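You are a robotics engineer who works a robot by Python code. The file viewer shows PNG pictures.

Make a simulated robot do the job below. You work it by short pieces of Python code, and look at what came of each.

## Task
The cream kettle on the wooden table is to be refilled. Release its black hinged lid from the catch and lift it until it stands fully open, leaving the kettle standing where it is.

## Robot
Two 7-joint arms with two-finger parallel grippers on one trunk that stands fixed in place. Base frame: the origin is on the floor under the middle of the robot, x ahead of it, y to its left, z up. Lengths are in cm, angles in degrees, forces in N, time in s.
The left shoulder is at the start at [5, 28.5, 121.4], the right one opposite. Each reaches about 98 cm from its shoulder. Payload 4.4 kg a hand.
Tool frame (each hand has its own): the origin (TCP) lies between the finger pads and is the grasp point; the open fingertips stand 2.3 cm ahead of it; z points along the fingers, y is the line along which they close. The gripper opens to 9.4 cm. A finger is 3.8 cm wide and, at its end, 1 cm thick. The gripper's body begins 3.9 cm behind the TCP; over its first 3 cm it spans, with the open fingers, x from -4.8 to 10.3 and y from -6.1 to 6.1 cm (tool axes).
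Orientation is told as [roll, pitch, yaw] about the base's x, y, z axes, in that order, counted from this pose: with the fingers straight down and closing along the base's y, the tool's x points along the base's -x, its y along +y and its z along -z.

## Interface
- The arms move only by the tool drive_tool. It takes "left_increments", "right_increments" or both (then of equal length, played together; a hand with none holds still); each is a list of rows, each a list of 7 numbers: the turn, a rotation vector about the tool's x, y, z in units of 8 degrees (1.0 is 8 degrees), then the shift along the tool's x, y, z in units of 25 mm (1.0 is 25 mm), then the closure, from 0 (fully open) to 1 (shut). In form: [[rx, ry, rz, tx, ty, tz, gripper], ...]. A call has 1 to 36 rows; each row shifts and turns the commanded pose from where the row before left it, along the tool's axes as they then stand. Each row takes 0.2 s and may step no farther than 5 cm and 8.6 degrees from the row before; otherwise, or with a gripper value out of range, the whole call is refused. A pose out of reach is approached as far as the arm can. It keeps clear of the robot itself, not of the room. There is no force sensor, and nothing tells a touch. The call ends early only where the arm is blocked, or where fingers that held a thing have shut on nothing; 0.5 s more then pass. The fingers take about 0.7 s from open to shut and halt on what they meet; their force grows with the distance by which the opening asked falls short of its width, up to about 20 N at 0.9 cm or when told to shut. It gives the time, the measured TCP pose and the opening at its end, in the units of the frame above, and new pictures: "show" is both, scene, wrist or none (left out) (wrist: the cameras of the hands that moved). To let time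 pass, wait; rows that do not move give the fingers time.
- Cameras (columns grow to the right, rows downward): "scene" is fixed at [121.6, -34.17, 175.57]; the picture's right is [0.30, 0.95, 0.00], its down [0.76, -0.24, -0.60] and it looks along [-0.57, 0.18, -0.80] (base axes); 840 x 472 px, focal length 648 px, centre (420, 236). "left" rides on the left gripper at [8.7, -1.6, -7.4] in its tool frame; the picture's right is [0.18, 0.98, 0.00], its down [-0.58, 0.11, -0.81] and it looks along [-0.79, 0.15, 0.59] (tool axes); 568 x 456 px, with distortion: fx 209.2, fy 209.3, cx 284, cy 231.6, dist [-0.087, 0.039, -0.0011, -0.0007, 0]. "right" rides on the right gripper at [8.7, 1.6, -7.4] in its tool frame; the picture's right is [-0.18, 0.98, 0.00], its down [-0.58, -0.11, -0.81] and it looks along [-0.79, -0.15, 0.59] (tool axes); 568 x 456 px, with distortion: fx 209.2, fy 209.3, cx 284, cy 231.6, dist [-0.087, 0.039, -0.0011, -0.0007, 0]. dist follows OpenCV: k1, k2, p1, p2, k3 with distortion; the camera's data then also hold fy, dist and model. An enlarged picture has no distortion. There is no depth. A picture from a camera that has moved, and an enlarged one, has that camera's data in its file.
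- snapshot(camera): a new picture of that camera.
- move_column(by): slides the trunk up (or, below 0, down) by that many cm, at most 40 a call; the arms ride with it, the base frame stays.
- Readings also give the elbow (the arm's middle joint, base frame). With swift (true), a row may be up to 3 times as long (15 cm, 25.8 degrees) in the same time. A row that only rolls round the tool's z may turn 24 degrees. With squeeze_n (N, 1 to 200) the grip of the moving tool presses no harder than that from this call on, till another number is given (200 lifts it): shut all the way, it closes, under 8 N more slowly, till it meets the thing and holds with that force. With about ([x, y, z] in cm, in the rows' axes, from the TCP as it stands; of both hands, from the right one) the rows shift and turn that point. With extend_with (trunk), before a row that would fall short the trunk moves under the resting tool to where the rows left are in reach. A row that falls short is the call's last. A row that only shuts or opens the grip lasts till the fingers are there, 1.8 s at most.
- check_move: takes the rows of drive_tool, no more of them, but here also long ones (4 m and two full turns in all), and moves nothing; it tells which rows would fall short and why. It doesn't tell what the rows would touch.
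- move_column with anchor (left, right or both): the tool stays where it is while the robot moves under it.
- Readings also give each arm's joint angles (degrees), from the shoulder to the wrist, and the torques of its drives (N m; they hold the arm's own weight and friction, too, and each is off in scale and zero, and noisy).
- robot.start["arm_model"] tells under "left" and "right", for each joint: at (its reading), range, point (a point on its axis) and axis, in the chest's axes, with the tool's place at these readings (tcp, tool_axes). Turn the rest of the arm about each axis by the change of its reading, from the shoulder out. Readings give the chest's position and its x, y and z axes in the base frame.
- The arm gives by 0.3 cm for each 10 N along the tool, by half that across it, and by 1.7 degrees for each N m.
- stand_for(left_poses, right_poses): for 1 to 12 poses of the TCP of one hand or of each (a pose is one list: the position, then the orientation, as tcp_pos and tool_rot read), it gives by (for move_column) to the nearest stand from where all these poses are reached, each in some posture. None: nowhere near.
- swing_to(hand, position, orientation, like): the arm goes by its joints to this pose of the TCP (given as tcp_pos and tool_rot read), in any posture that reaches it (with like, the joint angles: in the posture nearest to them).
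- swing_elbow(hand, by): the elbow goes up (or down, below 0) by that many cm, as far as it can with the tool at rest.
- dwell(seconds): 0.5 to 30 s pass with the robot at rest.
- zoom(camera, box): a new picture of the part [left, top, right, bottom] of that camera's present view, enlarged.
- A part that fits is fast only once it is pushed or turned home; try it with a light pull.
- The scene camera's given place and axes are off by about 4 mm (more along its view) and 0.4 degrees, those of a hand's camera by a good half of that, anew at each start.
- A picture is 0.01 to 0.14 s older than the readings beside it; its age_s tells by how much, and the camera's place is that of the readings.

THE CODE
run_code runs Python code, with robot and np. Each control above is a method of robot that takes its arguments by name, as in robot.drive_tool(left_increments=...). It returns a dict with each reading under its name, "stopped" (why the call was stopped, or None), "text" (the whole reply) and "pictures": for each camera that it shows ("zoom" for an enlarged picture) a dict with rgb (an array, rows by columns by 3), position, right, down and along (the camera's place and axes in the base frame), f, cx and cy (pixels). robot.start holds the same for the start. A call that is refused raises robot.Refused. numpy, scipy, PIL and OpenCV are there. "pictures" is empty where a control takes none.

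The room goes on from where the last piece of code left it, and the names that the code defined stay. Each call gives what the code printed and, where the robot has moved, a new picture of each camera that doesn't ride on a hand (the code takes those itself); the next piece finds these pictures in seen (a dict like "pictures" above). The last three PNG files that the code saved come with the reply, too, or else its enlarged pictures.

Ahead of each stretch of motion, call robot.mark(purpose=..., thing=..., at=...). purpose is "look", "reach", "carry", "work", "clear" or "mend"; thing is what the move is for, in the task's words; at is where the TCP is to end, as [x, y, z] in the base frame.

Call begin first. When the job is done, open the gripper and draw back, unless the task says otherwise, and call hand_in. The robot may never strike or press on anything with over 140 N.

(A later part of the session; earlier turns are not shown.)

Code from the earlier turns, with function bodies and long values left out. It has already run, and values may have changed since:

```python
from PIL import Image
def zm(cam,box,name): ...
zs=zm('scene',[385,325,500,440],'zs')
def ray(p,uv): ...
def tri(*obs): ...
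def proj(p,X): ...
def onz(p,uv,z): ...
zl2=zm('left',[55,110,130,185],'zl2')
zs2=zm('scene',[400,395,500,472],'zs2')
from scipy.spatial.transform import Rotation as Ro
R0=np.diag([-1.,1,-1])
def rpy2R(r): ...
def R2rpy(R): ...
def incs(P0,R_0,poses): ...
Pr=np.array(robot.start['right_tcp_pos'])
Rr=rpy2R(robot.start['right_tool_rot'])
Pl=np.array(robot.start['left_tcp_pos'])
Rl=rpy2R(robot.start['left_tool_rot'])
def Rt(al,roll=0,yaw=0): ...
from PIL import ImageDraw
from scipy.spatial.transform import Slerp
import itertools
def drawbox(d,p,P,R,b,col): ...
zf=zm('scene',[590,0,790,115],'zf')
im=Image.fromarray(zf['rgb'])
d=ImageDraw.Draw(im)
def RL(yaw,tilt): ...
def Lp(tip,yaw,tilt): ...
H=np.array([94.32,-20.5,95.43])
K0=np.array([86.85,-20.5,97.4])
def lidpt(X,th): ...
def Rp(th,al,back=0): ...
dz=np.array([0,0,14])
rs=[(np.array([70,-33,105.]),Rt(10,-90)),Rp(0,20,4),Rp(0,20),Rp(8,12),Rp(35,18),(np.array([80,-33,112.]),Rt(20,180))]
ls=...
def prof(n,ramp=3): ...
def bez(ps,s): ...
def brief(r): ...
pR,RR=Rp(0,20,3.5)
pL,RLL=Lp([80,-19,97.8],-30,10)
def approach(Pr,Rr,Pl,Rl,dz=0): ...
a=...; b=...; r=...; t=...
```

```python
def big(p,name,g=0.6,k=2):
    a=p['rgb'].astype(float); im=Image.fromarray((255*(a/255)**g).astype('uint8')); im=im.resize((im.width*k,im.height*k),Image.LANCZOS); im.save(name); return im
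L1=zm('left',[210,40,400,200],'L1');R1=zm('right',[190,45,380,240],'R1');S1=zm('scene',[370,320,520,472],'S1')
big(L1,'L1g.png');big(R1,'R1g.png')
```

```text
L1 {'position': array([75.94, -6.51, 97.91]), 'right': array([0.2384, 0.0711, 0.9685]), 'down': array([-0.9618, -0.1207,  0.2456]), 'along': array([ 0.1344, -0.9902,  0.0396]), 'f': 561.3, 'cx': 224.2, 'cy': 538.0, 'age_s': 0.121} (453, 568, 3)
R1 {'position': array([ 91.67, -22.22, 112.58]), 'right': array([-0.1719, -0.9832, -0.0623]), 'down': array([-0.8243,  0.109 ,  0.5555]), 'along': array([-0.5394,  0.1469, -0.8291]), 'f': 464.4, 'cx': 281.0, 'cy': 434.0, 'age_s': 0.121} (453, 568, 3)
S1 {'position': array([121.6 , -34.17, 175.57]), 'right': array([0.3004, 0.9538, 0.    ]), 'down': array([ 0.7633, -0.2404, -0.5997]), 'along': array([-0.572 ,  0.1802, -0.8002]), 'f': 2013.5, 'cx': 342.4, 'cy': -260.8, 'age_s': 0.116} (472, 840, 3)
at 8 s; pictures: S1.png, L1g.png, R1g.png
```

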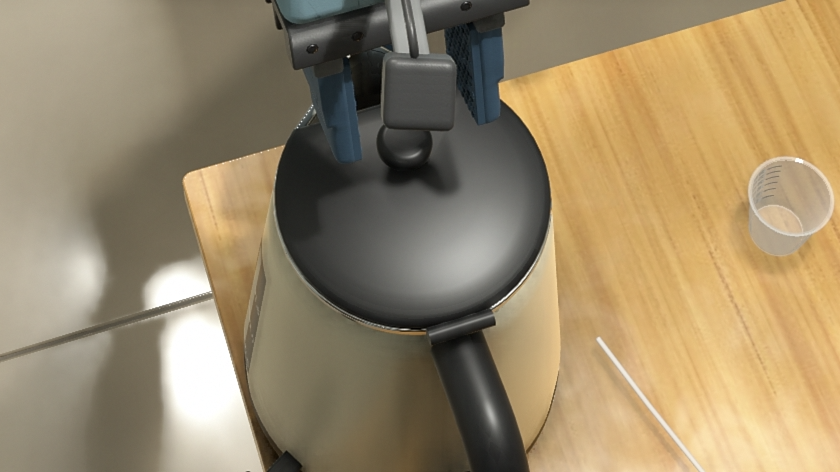

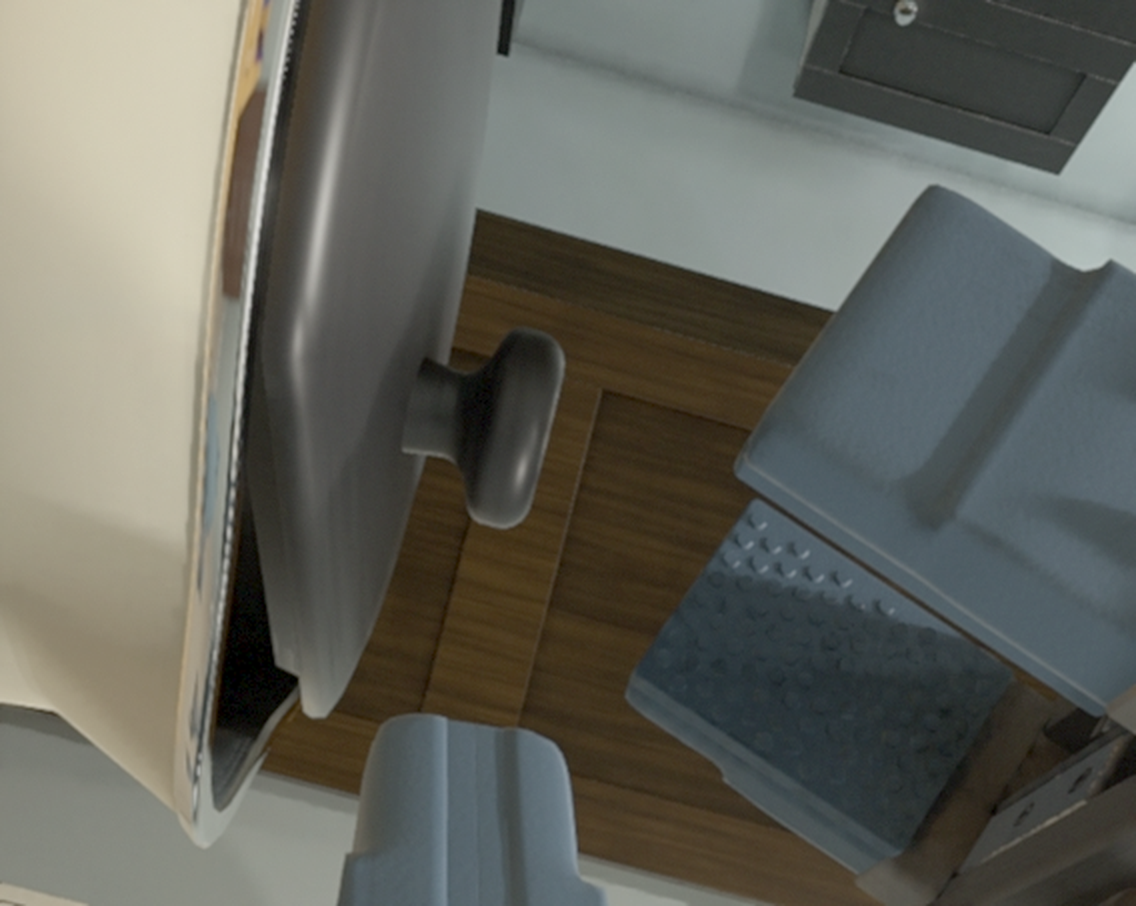

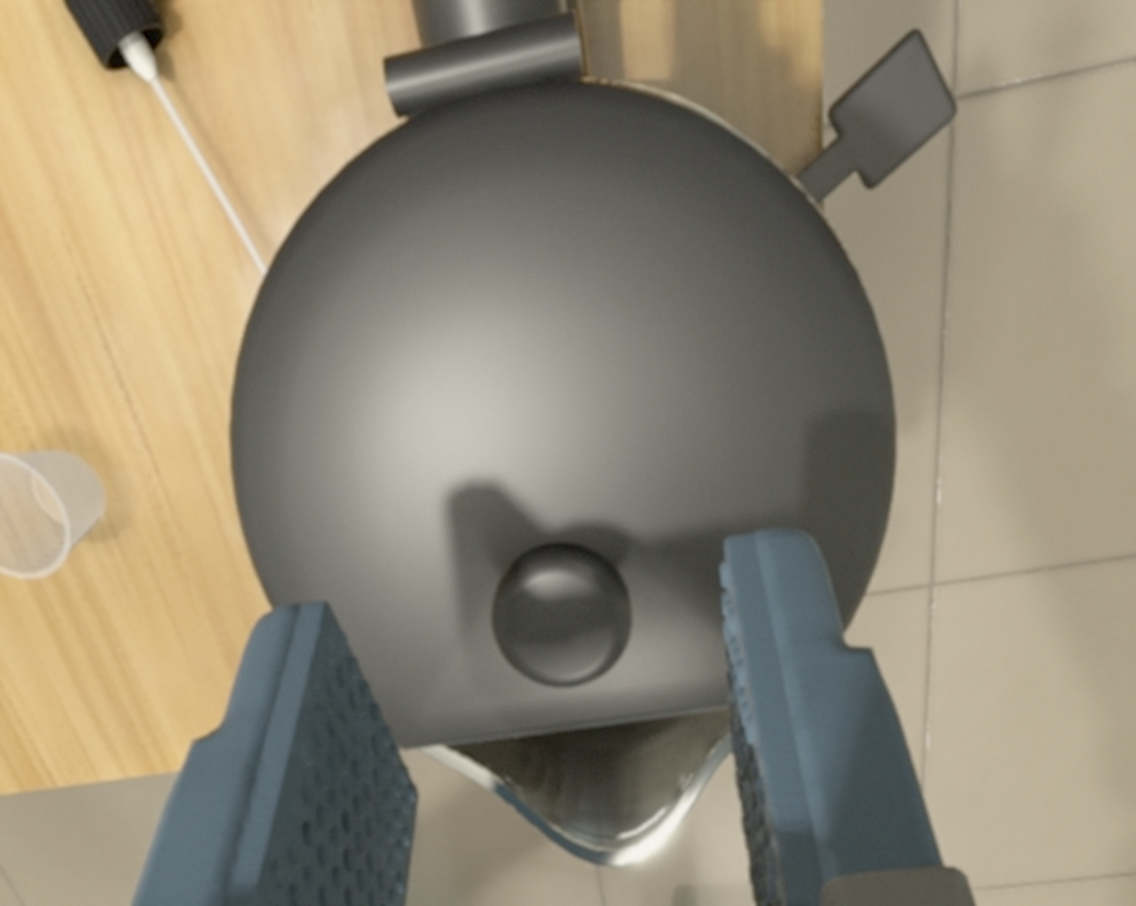

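```python
h=lambda u,v:(u/2-.25,v/2-.25)
print('knob',tri((L1,h(516,428)),(R1,h(562,614))), tri((L1,h(516,428)),(R1,h(562,614)),(zs,(410,168))))
print('spout',tri((L1,h(203,845)),(R1,h(615,866))))
print('hinge',tri((R1,h(391,86)),(zl2,(373,321)),(zs2,(534,166))),tri((R1,h(577,45)),(zl2,(279,308)),(zs2,(407,204))))
print(onz(R1,h(391,86),95.43),onz(R1,h(577,45),95.43))
PR=np.array(r['right_tcp_pos']);QR=rpy2R(r['right_tool_rot']);PL=np.array(r['left_tcp_pos']);QL=rpy2R(r['left_tool_rot'])
def ony(p,uv,y):
    o,d=ray(p,uv);return (o+d*(y-o[1])/d[1]).round(2)
print('stem base',ony(L1,h(417,405),-20.5),'top',ony(L1,h(550,435),-20.5))
print('far corner', ony(L1,h(305,712),-24.5),ony(L1,h(277,665),-23.7))
for p,n in [(L1,'L1o.png'),(R1,'R1o.png')]:
    im=big(p,n);d=ImageDraw.Draw(im);q=dict(p);q['f']*=2;q['cx']=q['cx']*2;q['cy']=q['cy']*2
    for s in (1,-1):
        drawbox(d,q,PR,QR,[(-1.9,1.9),(s*2.36,s*3.36),(-2.3,2.3)],'red')
    if p is L1: drawbox(d,q,PL,QL,[(-1.9,1.9),(-1,1),(0,2.3)],'yellow')
    im.save(n)
```

```text
knob (array([ 86.71, -20.42,  97.22]), [0.06, 0.06]) (array([ 86.71, -20.42,  97.22]), [0.07, 0.06, 0.0])
spout (array([ 79.92, -20.29,  94.75]), [0.05, 0.05])
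hinge (array([ 94.26, -19.09,  95.4 ]), [0.1, 0.05, 0.09]) (array([ 94.22, -21.86,  95.49]), [0.14, 0.09, 0.13])
[ 94.16 -19.06  95.43] [ 94.12 -21.77  95.43]
stem base [ 86.63 -20.5   95.86] top [ 86.73 -20.5   97.7 ]
far corner [ 83.74 -24.5   94.83] [ 84.03 -23.7   94.34]
at 8 s; pictures: L1o.png, R1o.png
```

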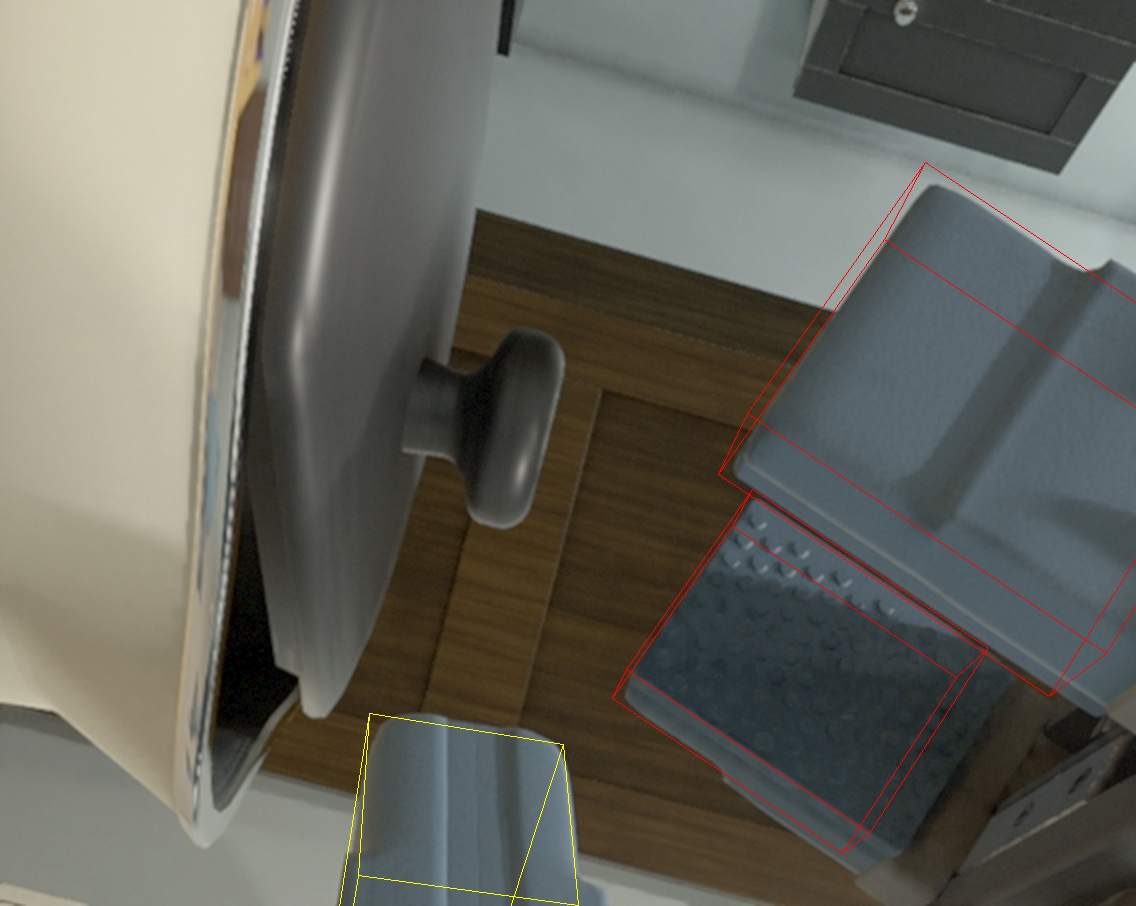

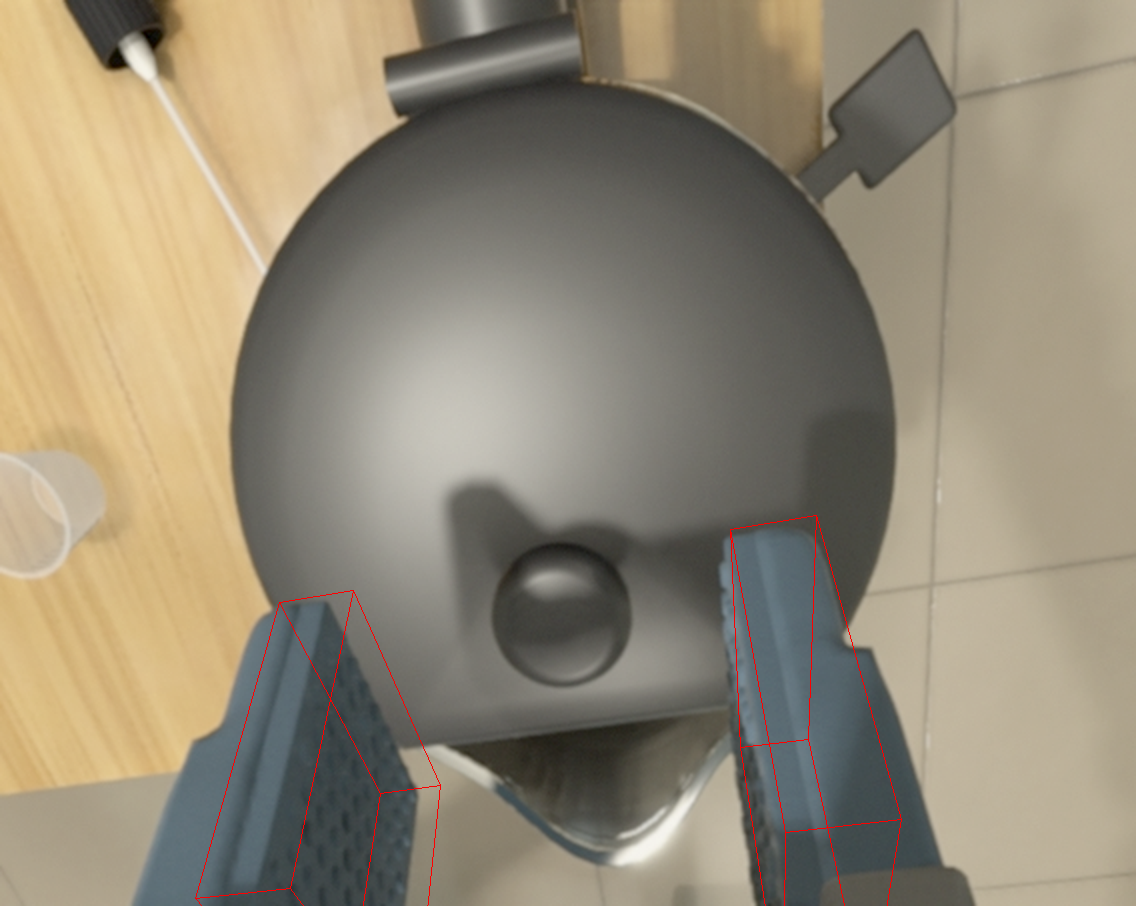

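```python
H=np.array([94.2,-20.52,95.3]);K0=np.array([86.72,-20.52,97.25])
def Rp(th,al,back=0):
    R=Rt(al,180);return lidpt(K0,th)-R@np.array([-1.05,0,1.42+back]),R
def cur(r,s): return np.array(r[s+'_tcp_pos']),rpy2R(r[s+'_tool_rot'])
S=prof(6,2)
rs=[(*Rp(0,20,3.5*(1-s)),0.5+0.12*s) for s in S]
ls=[(*Lp(bez([[79.93,-18.96,97.68],[81.7,-20.4,97],[81.9,-20.6,95.8]],s),-30,10),1) for s in S]
a=incs(*cur(r,'right'),rs);b=incs(*cur(r,'left'),ls)
t=robot.check_move(right_increments=a,left_increments=b)['text'];print(t)
if t.startswith('every'):
    robot.mark(purpose='reach',thing='knob of the kettle lid',at=[float(v) for v in rs[-1][0]])
    r=robot.drive_tool(right_increments=a,left_increments=b)
    brief(r);print(rs[-1][0],ls[-1][0])
    if r['stopped'] is None and np.linalg.norm(np.array(r['right_tcp_pos'])-rs[-1][0])<0.3:
        r=robot.drive_tool(right_increments=[[0,0,0,0,0,0,1]],squeeze_n=20)
        brief(r)
    L2=zm('left',[190,20,400,220],'L2');R2=zm('right',[170,0,400,240],'R2');S2=zm('scene',[370,320,520,472],'S2')
    big(L2,'L2g.png');big(R2,'R2g.png')
```

```text
every row is in reach
stopped None
time_s 9.4
left_tcp_pos [79.85, -19.57, 96.21]
left_tool_rot [80.1, -0.5, -120.3]
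left_finger_gap 0.01
left_joint angles [92.1, -5.8, -107.2, 58.7, 7.9, -32.1, 10.3]
left_joint torques [30.42, 3.22, 11.19, 0.5, -0.61, -0.28, -0.01]
right_tcp_pos [87.39, -20.32, 98.89]
right_tool_rot [0.1, 19.6, -180.0]
right_finger_gap 3.64
right_joint angles [88.3, 14.1, -70.9, 43.6, -113.9, 84.0, 27.2]
right_joint torques [30.75, 0.29, 5.98, 2.37, -0.09, -0.45, 0.1]
chest position [0.01, -0.03, 107.28]
[ 87.22100865 -20.52        98.94348467] [ 79.93840238 -19.46747108  96.19939081]
stopped None
time_s 10.0
left_tcp_pos [79.86, -19.55, 96.21]
left_tool_rot [80.1, -0.5, -120.3]
left_finger_gap 0.01
left_joint angles [92.1, -5.8, -107.2, 58.8, 7.9, -32.1, 10.3]
left_joint torques [31.47, 2.86, 10.51, 1.08, -0.63, -0.15, 0.02]
right_tcp_pos [87.18, -20.49, 98.91]
right_tool_rot [0.0, 19.6, 179.9]
right_finger_gap 2.28
right_joint angles [88.2, 14.3, -70.9, 43.7, -113.9, 84.0, 27.3]
right_joint torques [30.64, -2.03, 6.39, 3.45, 0.2, -0.72, 0.1]
chest position [0.0, -0.04, 107.28]
L2 {'position': array([77.8 , -8.25, 95.94]), 'right': array([0.2429, 0.0779, 0.9669]), 'down': array([-0.9618, -0.1102,  0.2505]), 'along': array([ 0.1261, -0.9908,  0.0482]), 'f': 451.6, 'cx': 258.8, 'cy': 478.2, 'age_s': 0.123} (453, 568, 3)
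R2 {'position': array([ 93.05, -22.25, 108.67]), 'right': array([-0.1724, -0.983 , -0.0624]), 'down': array([-0.8195,  0.108 ,  0.5628]), 'along': array([-0.5466,  0.1482, -0.8243]), 'f': 378.3, 'cx': 281.5, 'cy': 437.3, 'age_s': 0.122} (453, 568, 3)
S2 {'position': array([121.6 , -34.17, 175.57]), 'right': array([0.3004, 0.9538, 0.    ]), 'down': array([ 0.7633, -0.2404, -0.5997]), 'along': array([-0.572 ,  0.1802, -0.8002]), 'f': 2013.5, 'cx': 342.4, 'cy': -260.8, 'age_s': 0.117} (472, 840, 3)
at 10 s; pictures: scene, S2.png, L2g.png, R2g.png
```

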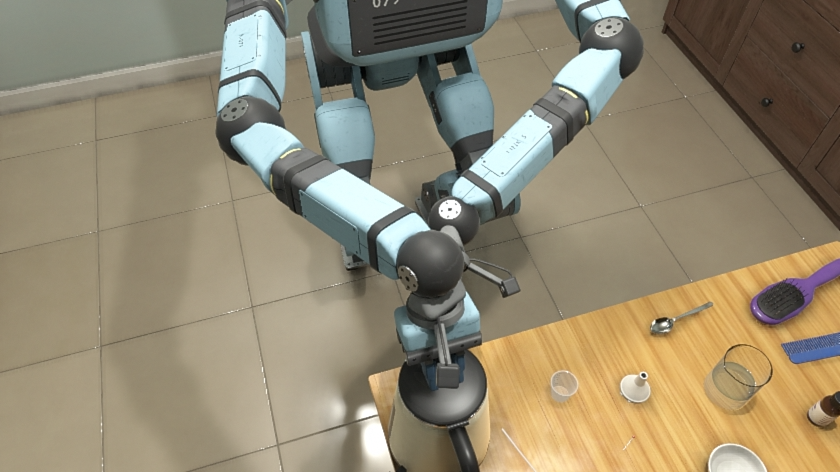

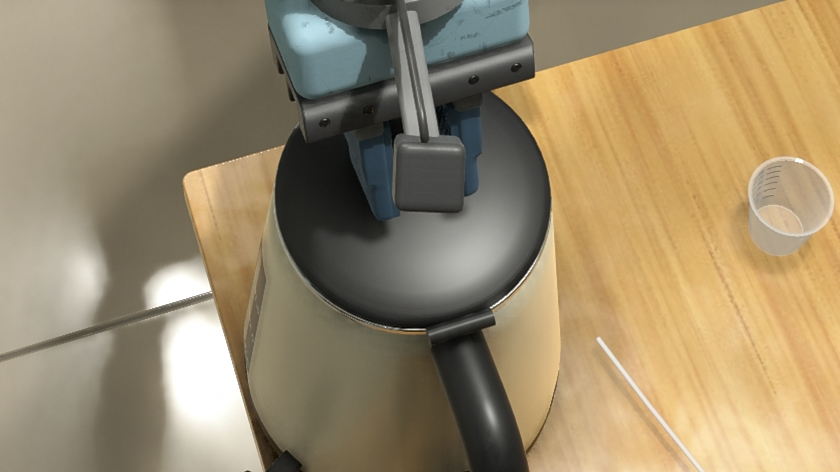

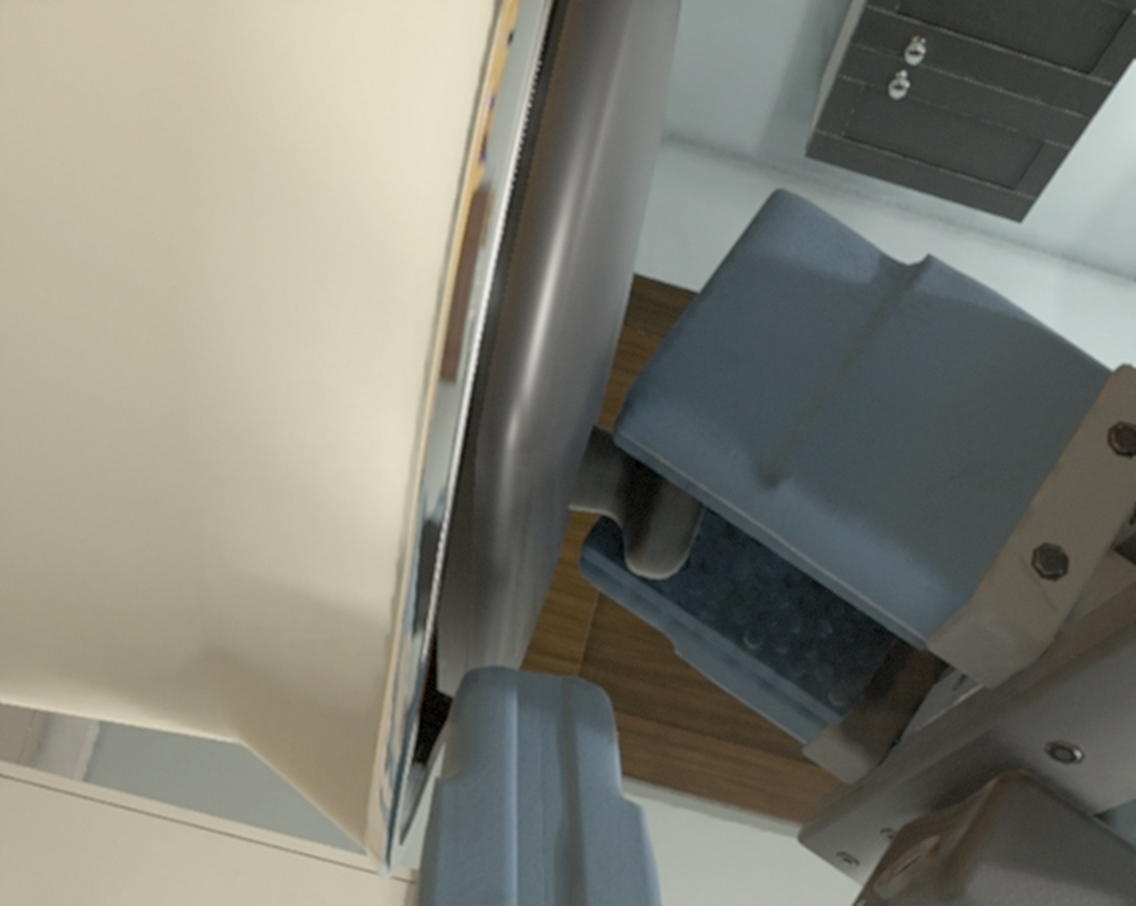

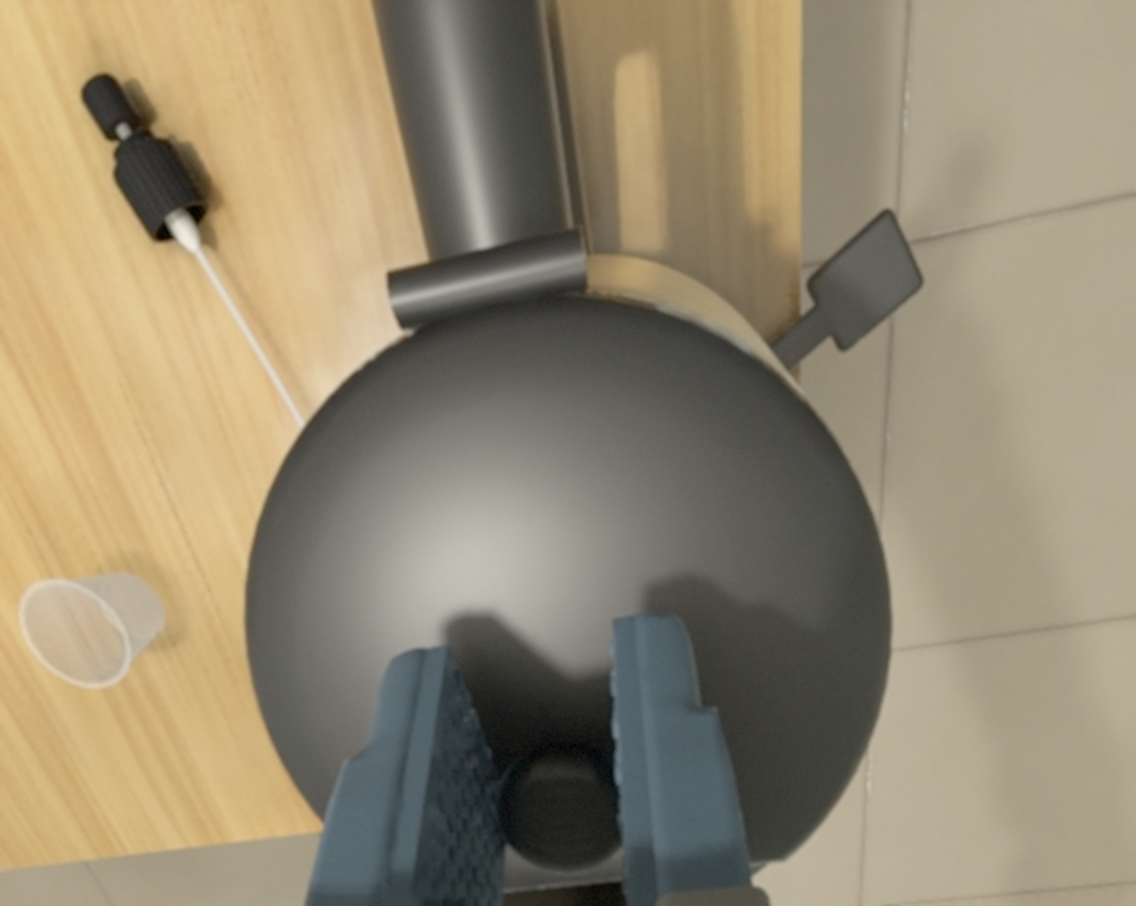

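```python
S=prof(5,1)
rs=[(*Rp(7*s,20-6*s),1) for s in S]
a=incs(*Rp(0,20),rs)
t=robot.check_move(right_increments=a)['text'];print(t)
if t.startswith('every'):
    robot.mark(purpose='work',thing='kettle lid, off its catch',at=[float(v) for v in rs[-1][0]])
    r=robot.drive_tool(right_increments=a)
    brief(r);print(rs[-1][0])
    L3=zm('left',[190,20,400,220],'L3');R3=zm('right',[170,0,400,240],'R3');S3=zm('scene',[370,320,520,472],'S3')
    big(L3,'L3g.png');big(R3,'R3g.png')
```

```text
every row is in reach
stopped None
time_s 11.5
left_tcp_pos [79.93, -19.45, 96.14]
left_tool_rot [80.0, -0.5, -120.3]
left_finger_gap 0.01
left_joint angles [92.0, -5.7, -107.1, 58.8, 7.8, -32.0, 10.3]
left_joint torques [31.47, 2.07, 10.43, 0.35, -0.63, -0.11, 0.05]
right_tcp_pos [87.81, -20.35, 99.49]
right_tool_rot [-0.1, 13.9, 179.9]
right_finger_gap 2.28
right_joint angles [90.3, 9.9, -70.5, 34.1, -111.4, 88.1, 22.3]
right_joint torques [33.3, -2.57, 5.08, 3.9, 0.3, 0.04, 0.1]
chest position [0.07, -0.03, 107.28]
[ 87.68868143 -20.52        99.77888561]
L3 {'position': array([77.96, -8.08, 95.95]), 'right': array([0.2415, 0.0779, 0.9672]), 'down': array([-0.9621, -0.1115,  0.249 ]), 'along': array([ 0.1272, -0.9907,  0.0481]), 'f': 451.6, 'cx': 258.8, 'cy': 478.2, 'age_s': 0.107} (453, 568, 3)
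R3 {'position': array([ 94.35, -22.1 , 108.7 ]), 'right': array([-0.1796, -0.9826, -0.0476]), 'down': array([-0.7589,  0.1076,  0.6422]), 'along': array([-0.6259,  0.1515, -0.7651]), 'f': 378.3, 'cx': 281.5, 'cy': 437.3, 'age_s': 0.107} (453, 568, 3)
S3 {'position': array([121.6 , -34.17, 175.57]), 'right': array([0.3004, 0.9538, 0.    ]), 'down': array([ 0.7633, -0.2404, -0.5997]), 'along': array([-0.572 ,  0.1802, -0.8002]), 'f': 2013.5, 'cx': 342.4, 'cy': -260.8, 'age_s': 0.101} (472, 840, 3)
at 11 s; pictures: scene, S3.png, L3g.png, R3g.png
```

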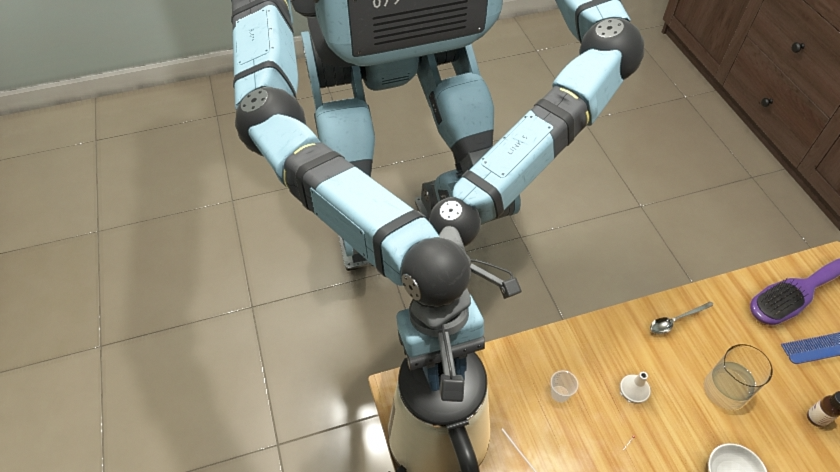

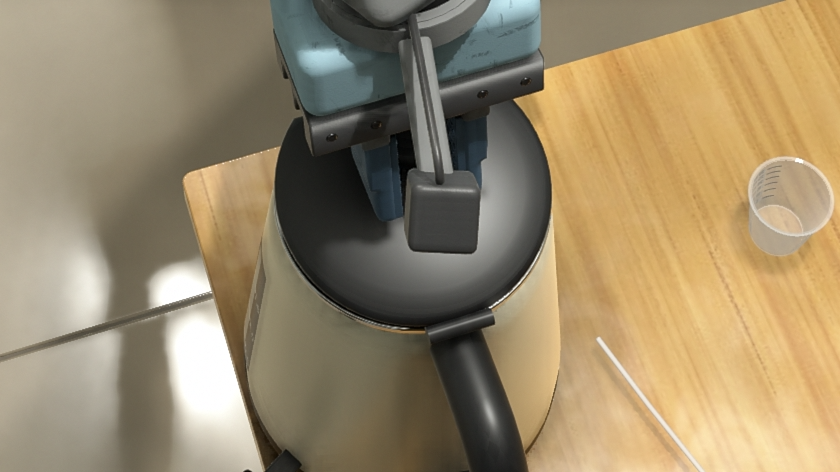

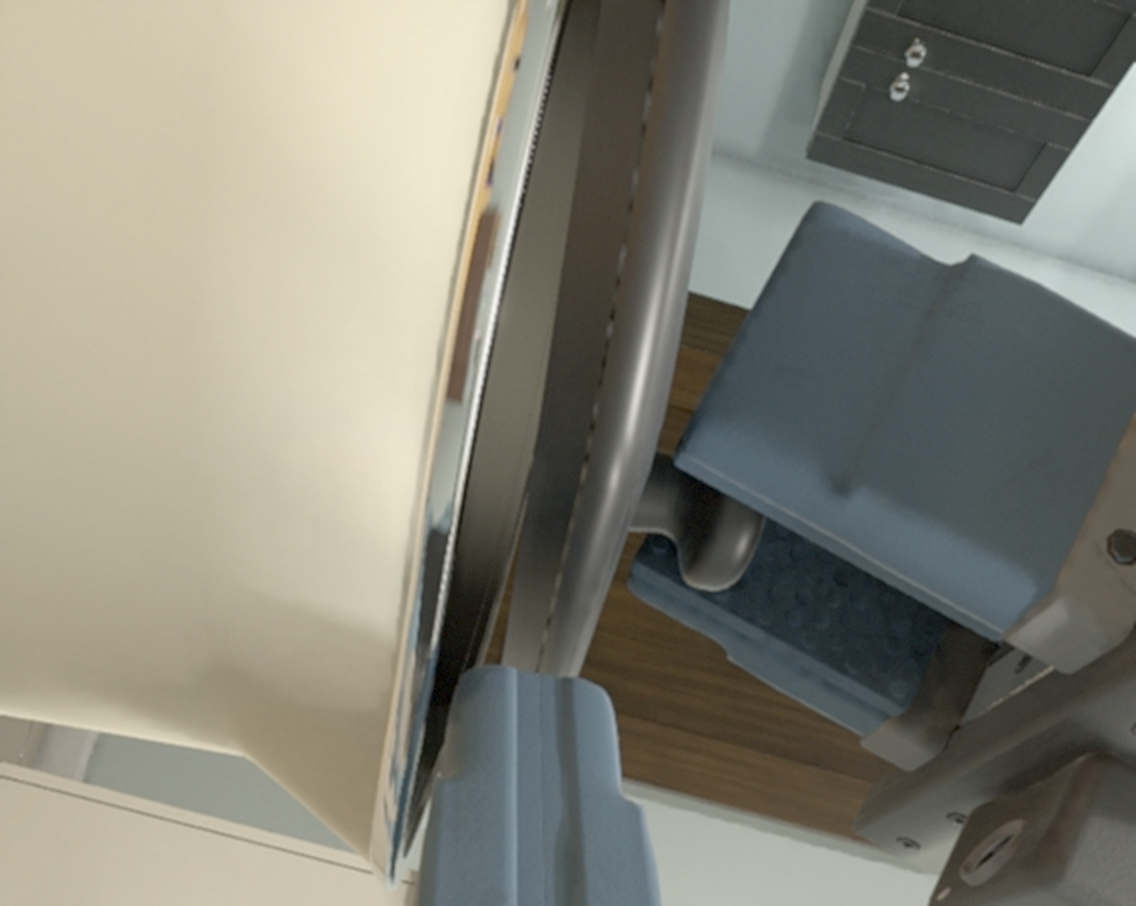

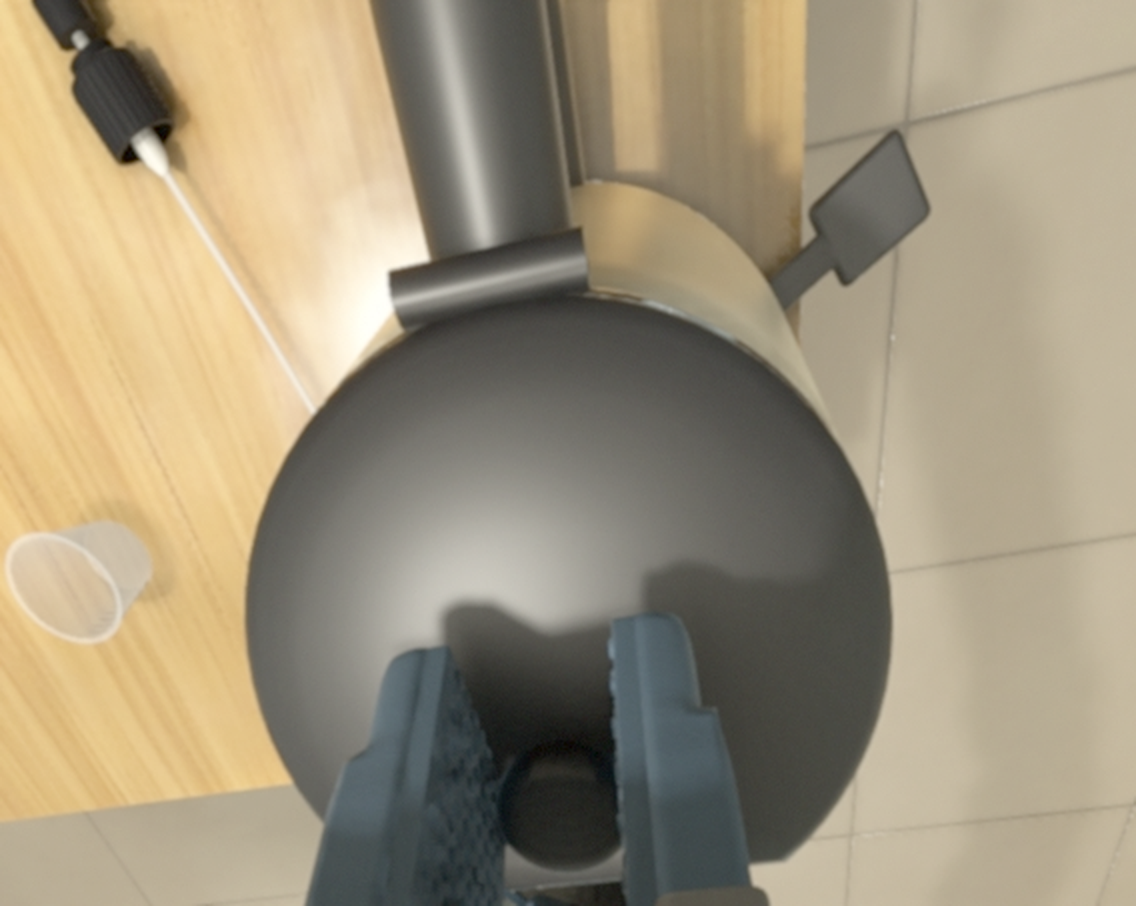

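```python
n=14
SR=np.concatenate([prof(11,2),np.ones(3)]);SL=np.concatenate([np.zeros(6),prof(8,2)])
tips=[bez([[81.9,-20.6,95.8],[83,-20.2,97.2],[86,-19,97.75]],s) for s in SL]
rs=[(*Rp(7+29*s,14+6*s),1) for s in SR];ls=[(*Lp(t,-30,10),1) for t in tips]
def inlid(X,th): return H+Ro.from_euler('y',-th,degrees=True).apply(np.array(X)-H)
for s,(p,R,_) in zip(SR,ls): print(round(7+29*s),inlid(p+R@[1.9,1,2.3],7+29*s).round(2))
a=incs(*Rp(7,14),rs);b=incs(*cur(r,'left'),ls)
for i in range(6): b[i]=[0,0,0,0,0,0,1]
b[6:]=incs(*cur(r,'left'),ls[6:])
t=robot.check_move(right_increments=a,left_increments=b)['text'];print(t)
if t.startswith('every'):
    robot.mark(purpose='work',thing='kettle lid, lifted by its knob',at=[float(v) for v in rs[-1][0]])
    r=robot.drive_tool(right_increments=a,left_increments=b,squeeze_n=5)
    brief(r);print(rs[-1][0],ls[-1][0])
    L4=zm('left',[170,0,420,230],'L4');R4=zm('right',[170,0,400,240],'R4');S4=zm('scene',[370,320,520,472],'S4')
    big(L4,'L4g.png');big(R4,'R4g.png')
```

```text
8 [ 82.9  -19.04  95.17]
11 [ 82.92 -19.04  94.68]
14 [ 82.97 -19.04  94.07]
17 [ 83.05 -19.04  93.47]
20 [ 83.17 -19.04  92.87]
23 [ 83.31 -19.04  92.28]
26 [ 83.55 -18.99  91.92]
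29 [ 83.88 -18.86  91.8 ]
32 [ 84.31 -18.67  91.82]
35 [ 84.77 -18.44  92.01]
36 [ 85.23 -18.17  92.44]
36 [ 85.72 -17.86  93.09]
36 [ 86.18 -17.59  93.63]
36 [ 86.44 -17.44  93.91]
every row is in reach
stopped None
time_s 14.8
left_tcp_pos [84.08, -17.7, 98.33]
left_tool_rot [79.9, 0.1, -119.8]
left_finger_gap 0.01
left_joint angles [93.8, -7.2, -109.2, 50.5, 12.6, -25.2, 8.1]
left_joint torques [32.91, 3.31, 9.78, 0.69, -0.46, -0.1, 0.02]
right_tcp_pos [89.8, -20.43, 102.75]
right_tool_rot [-0.1, 19.9, -179.8]
right_finger_gap 2.35
right_joint angles [93.1, 7.6, -70.7, 28.8, -112.7, 83.2, 19.6]
right_joint torques [32.43, -1.73, 4.39, 3.79, 0.26, -0.48, 0.13]
chest position [0.03, -0.02, 107.27]
[ 89.79574277 -20.52       102.9677015 ] [ 84.03840238 -17.86747108  98.14939081]
L4 {'position': array([81.93, -6.33, 98.1 ]), 'right': array([0.2413, 0.0726, 0.9677]), 'down': array([-0.961 , -0.1205,  0.2487]), 'along': array([ 0.1347, -0.9901,  0.0408]), 'f': 394.3, 'cx': 261.3, 'cy': 455.9, 'age_s': 0.109} (453, 568, 3)
R4 {'position': array([ 95.44, -22.04, 112.67]), 'right': array([-0.1689, -0.9835, -0.0647]), 'down': array([-0.8225,  0.1046,  0.559 ]), 'along': array([-0.5431,  0.1475, -0.8267]), 'f': 378.3, 'cx': 281.5, 'cy': 437.3, 'age_s': 0.109} (453, 568, 3)
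S4 {'position': array([121.6 , -34.17, 175.57]), 'right': array([0.3004, 0.9538, 0.    ]), 'down': array([ 0.7633, -0.2404, -0.5997]), 'along': array([-0.572 ,  0.1802, -0.8002]), 'f': 2013.5, 'cx': 342.4, 'cy': -260.8, 'age_s': 0.104} (472, 840, 3)
at 15 s; pictures: scene, S4.png, L4g.png, R4g.png
```

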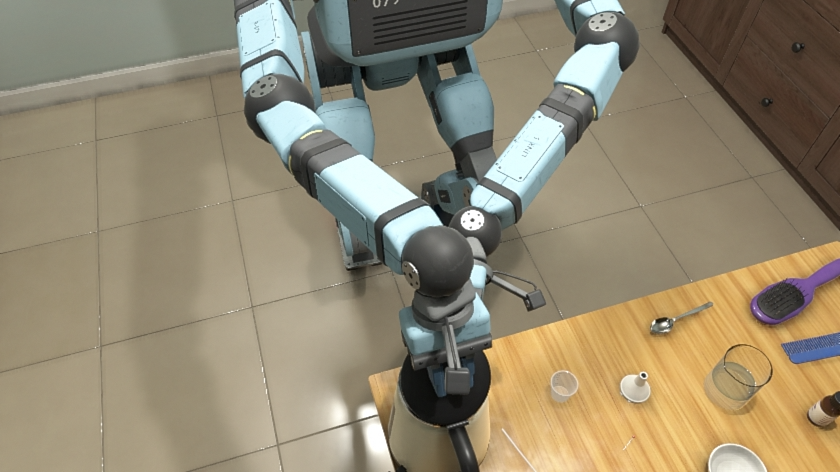

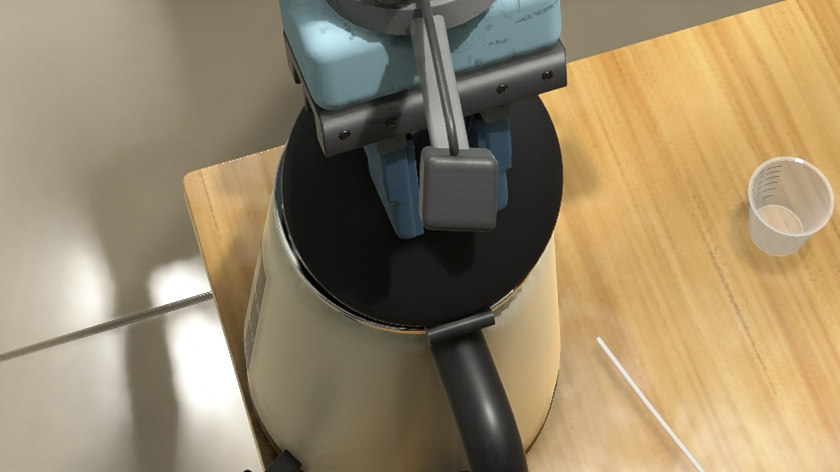

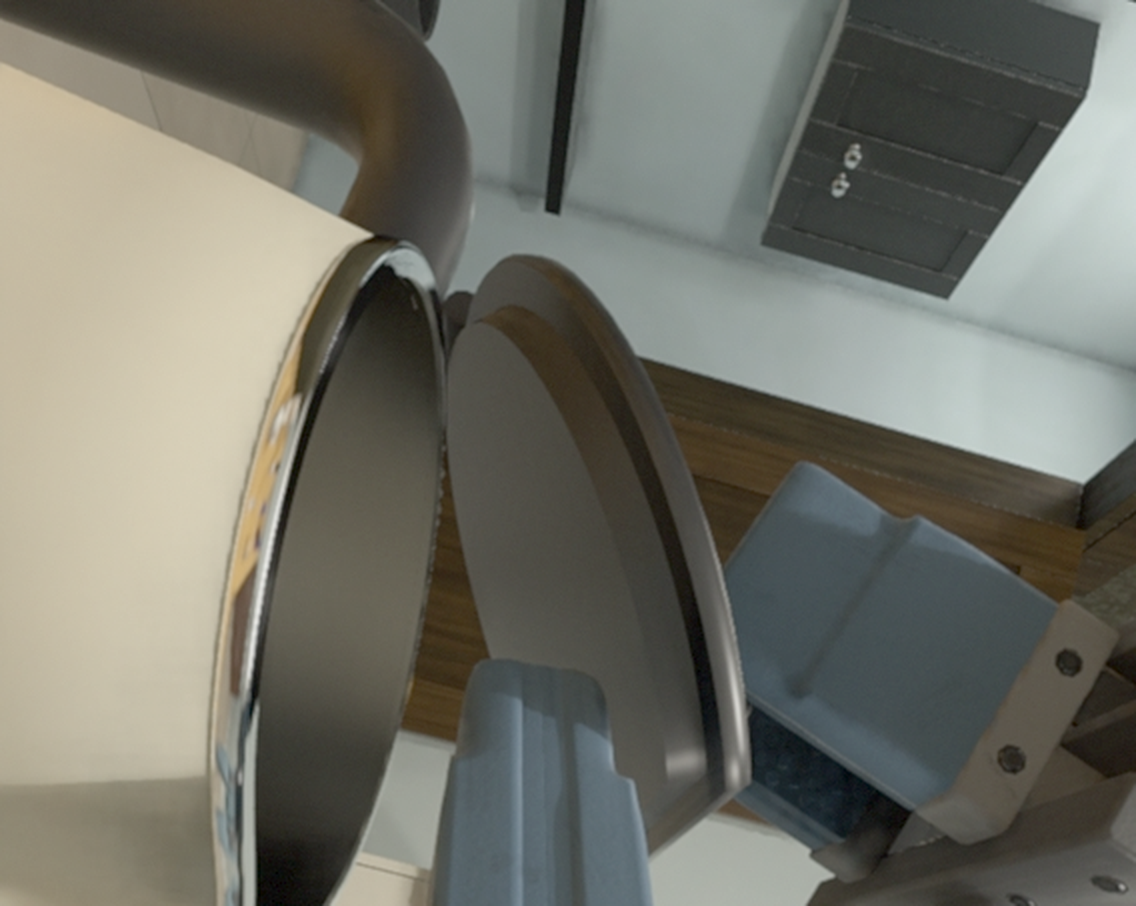

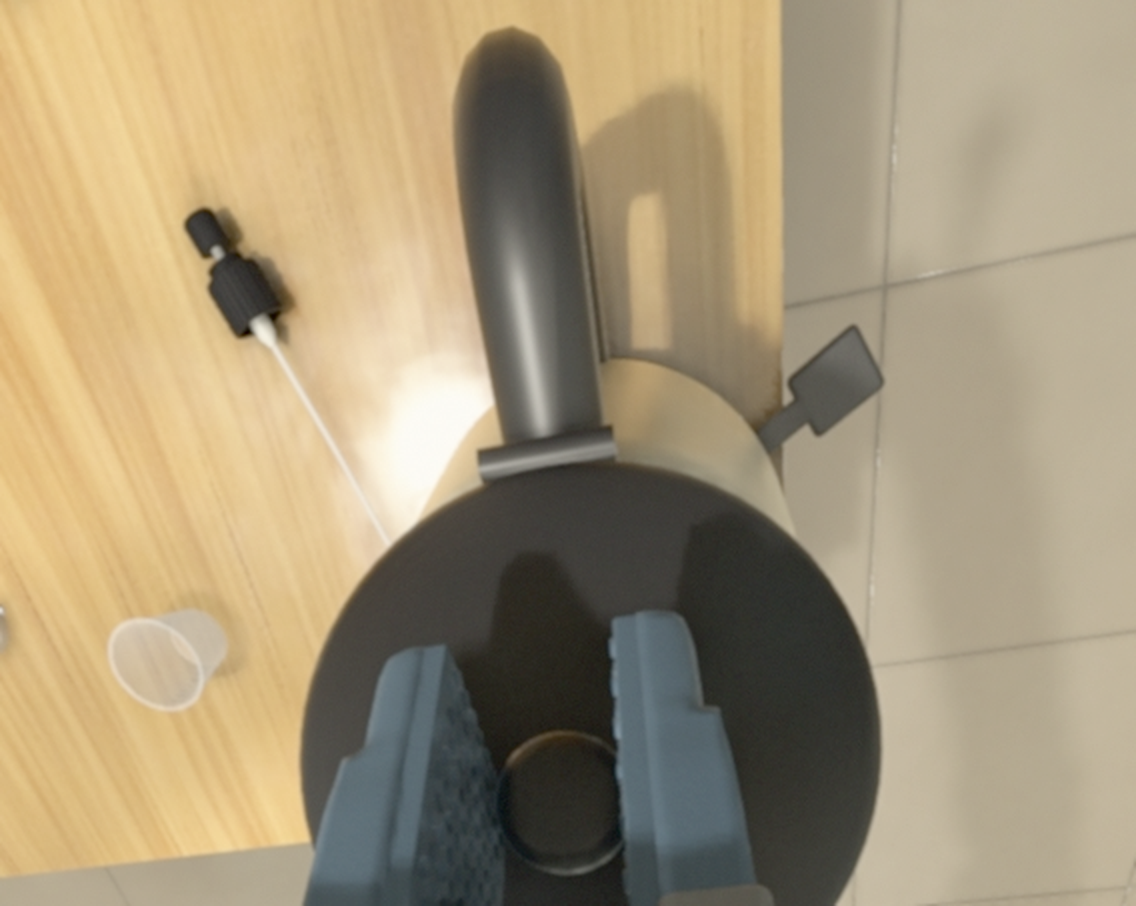

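```python
p0,Q=Rp(36,20)
pe=np.array([81,-37,108.5])
rs=[(p0,Q,0.5)]+[(bez([p0,p0+[-2,0,7],[86,-24,108.5],pe],s),Q,0.5 if s<.3 else max(0,0.5-(s-.3))) for s in prof(11,3)]
for p,_,g in rs: print(p.round(1),round(g,2))
a=incs(p0,Q,rs)
t=robot.check_move(right_increments=a)['text'];print(t)
if t.startswith('every'):
    robot.mark(purpose='clear',thing='knob of the kettle lid',at=[float(v) for v in pe])
    r=robot.drive_tool(right_increments=a)
    brief(r)
    L5=zm('left',[170,0,420,230],'L5');S5=zm('scene',[370,320,520,472],'S5')
    big(L5,'L5g.png')
```

```text
[ 89.8 -20.5 103. ] 0.5
[ 89.6 -20.5 103.7] 0.5
[ 89.2 -20.6 104.9] 0.5
[ 88.6 -21.  106.3] 0.5
[ 87.8 -21.8 107.4] 0.48
[ 87.  -23.1 108.1] 0.36
[ 86.  -24.8 108.5] 0.24
[ 84.9 -27.2 108.6] 0.12
[ 83.7 -30.2 108.6] 0.0
[ 82.4 -33.3 108.5] 0
[ 81.5 -35.7 108.5] 0
[ 81.  -37.  108.5] 0
every row is in reach
stopped None
time_s 17.8
left_tcp_pos [84.07, -17.72, 98.34]
left_tool_rot [79.9, 0.1, -119.8]
left_finger_gap 0.01
left_joint angles [93.7, -7.3, -109.2, 50.4, 12.6, -25.1, 8.1]
left_joint torques [31.24, 2.88, 9.65, -0.61, -0.39, -0.04, -0.01]
right_tcp_pos [80.86, -36.97, 108.64]
right_tool_rot [-0.2, 19.7, -179.9]
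right_finger_gap 9.36
right_joint angles [92.4, 34.6, -67.9, 60.7, -108.0, 93.2, 22.7]
right_joint torques [27.51, -0.98, 7.13, 1.46, 0.0, -0.3, 0.03]
chest position [-0.01, -0.07, 107.24]
L5 {'position': array([81.92, -6.35, 98.1 ]), 'right': array([0.2411, 0.0728, 0.9677]), 'down': array([-0.9611, -0.1206,  0.2485]), 'along': array([ 0.1348, -0.9901,  0.041 ]), 'f': 394.3, 'cx': 261.3, 'cy': 455.9, 'age_s': 0.111} (453, 568, 3)
S5 {'position': array([121.6 , -34.17, 175.57]), 'right': array([0.3004, 0.9538, 0.    ]), 'down': array([ 0.7633, -0.2404, -0.5997]), 'along': array([-0.572 ,  0.1802, -0.8002]), 'f': 2013.5, 'cx': 342.4, 'cy': -260.8, 'age_s': 0.105} (472, 840, 3)
at 18 s; pictures: scene, L5.png, S5.png, L5g.png
```

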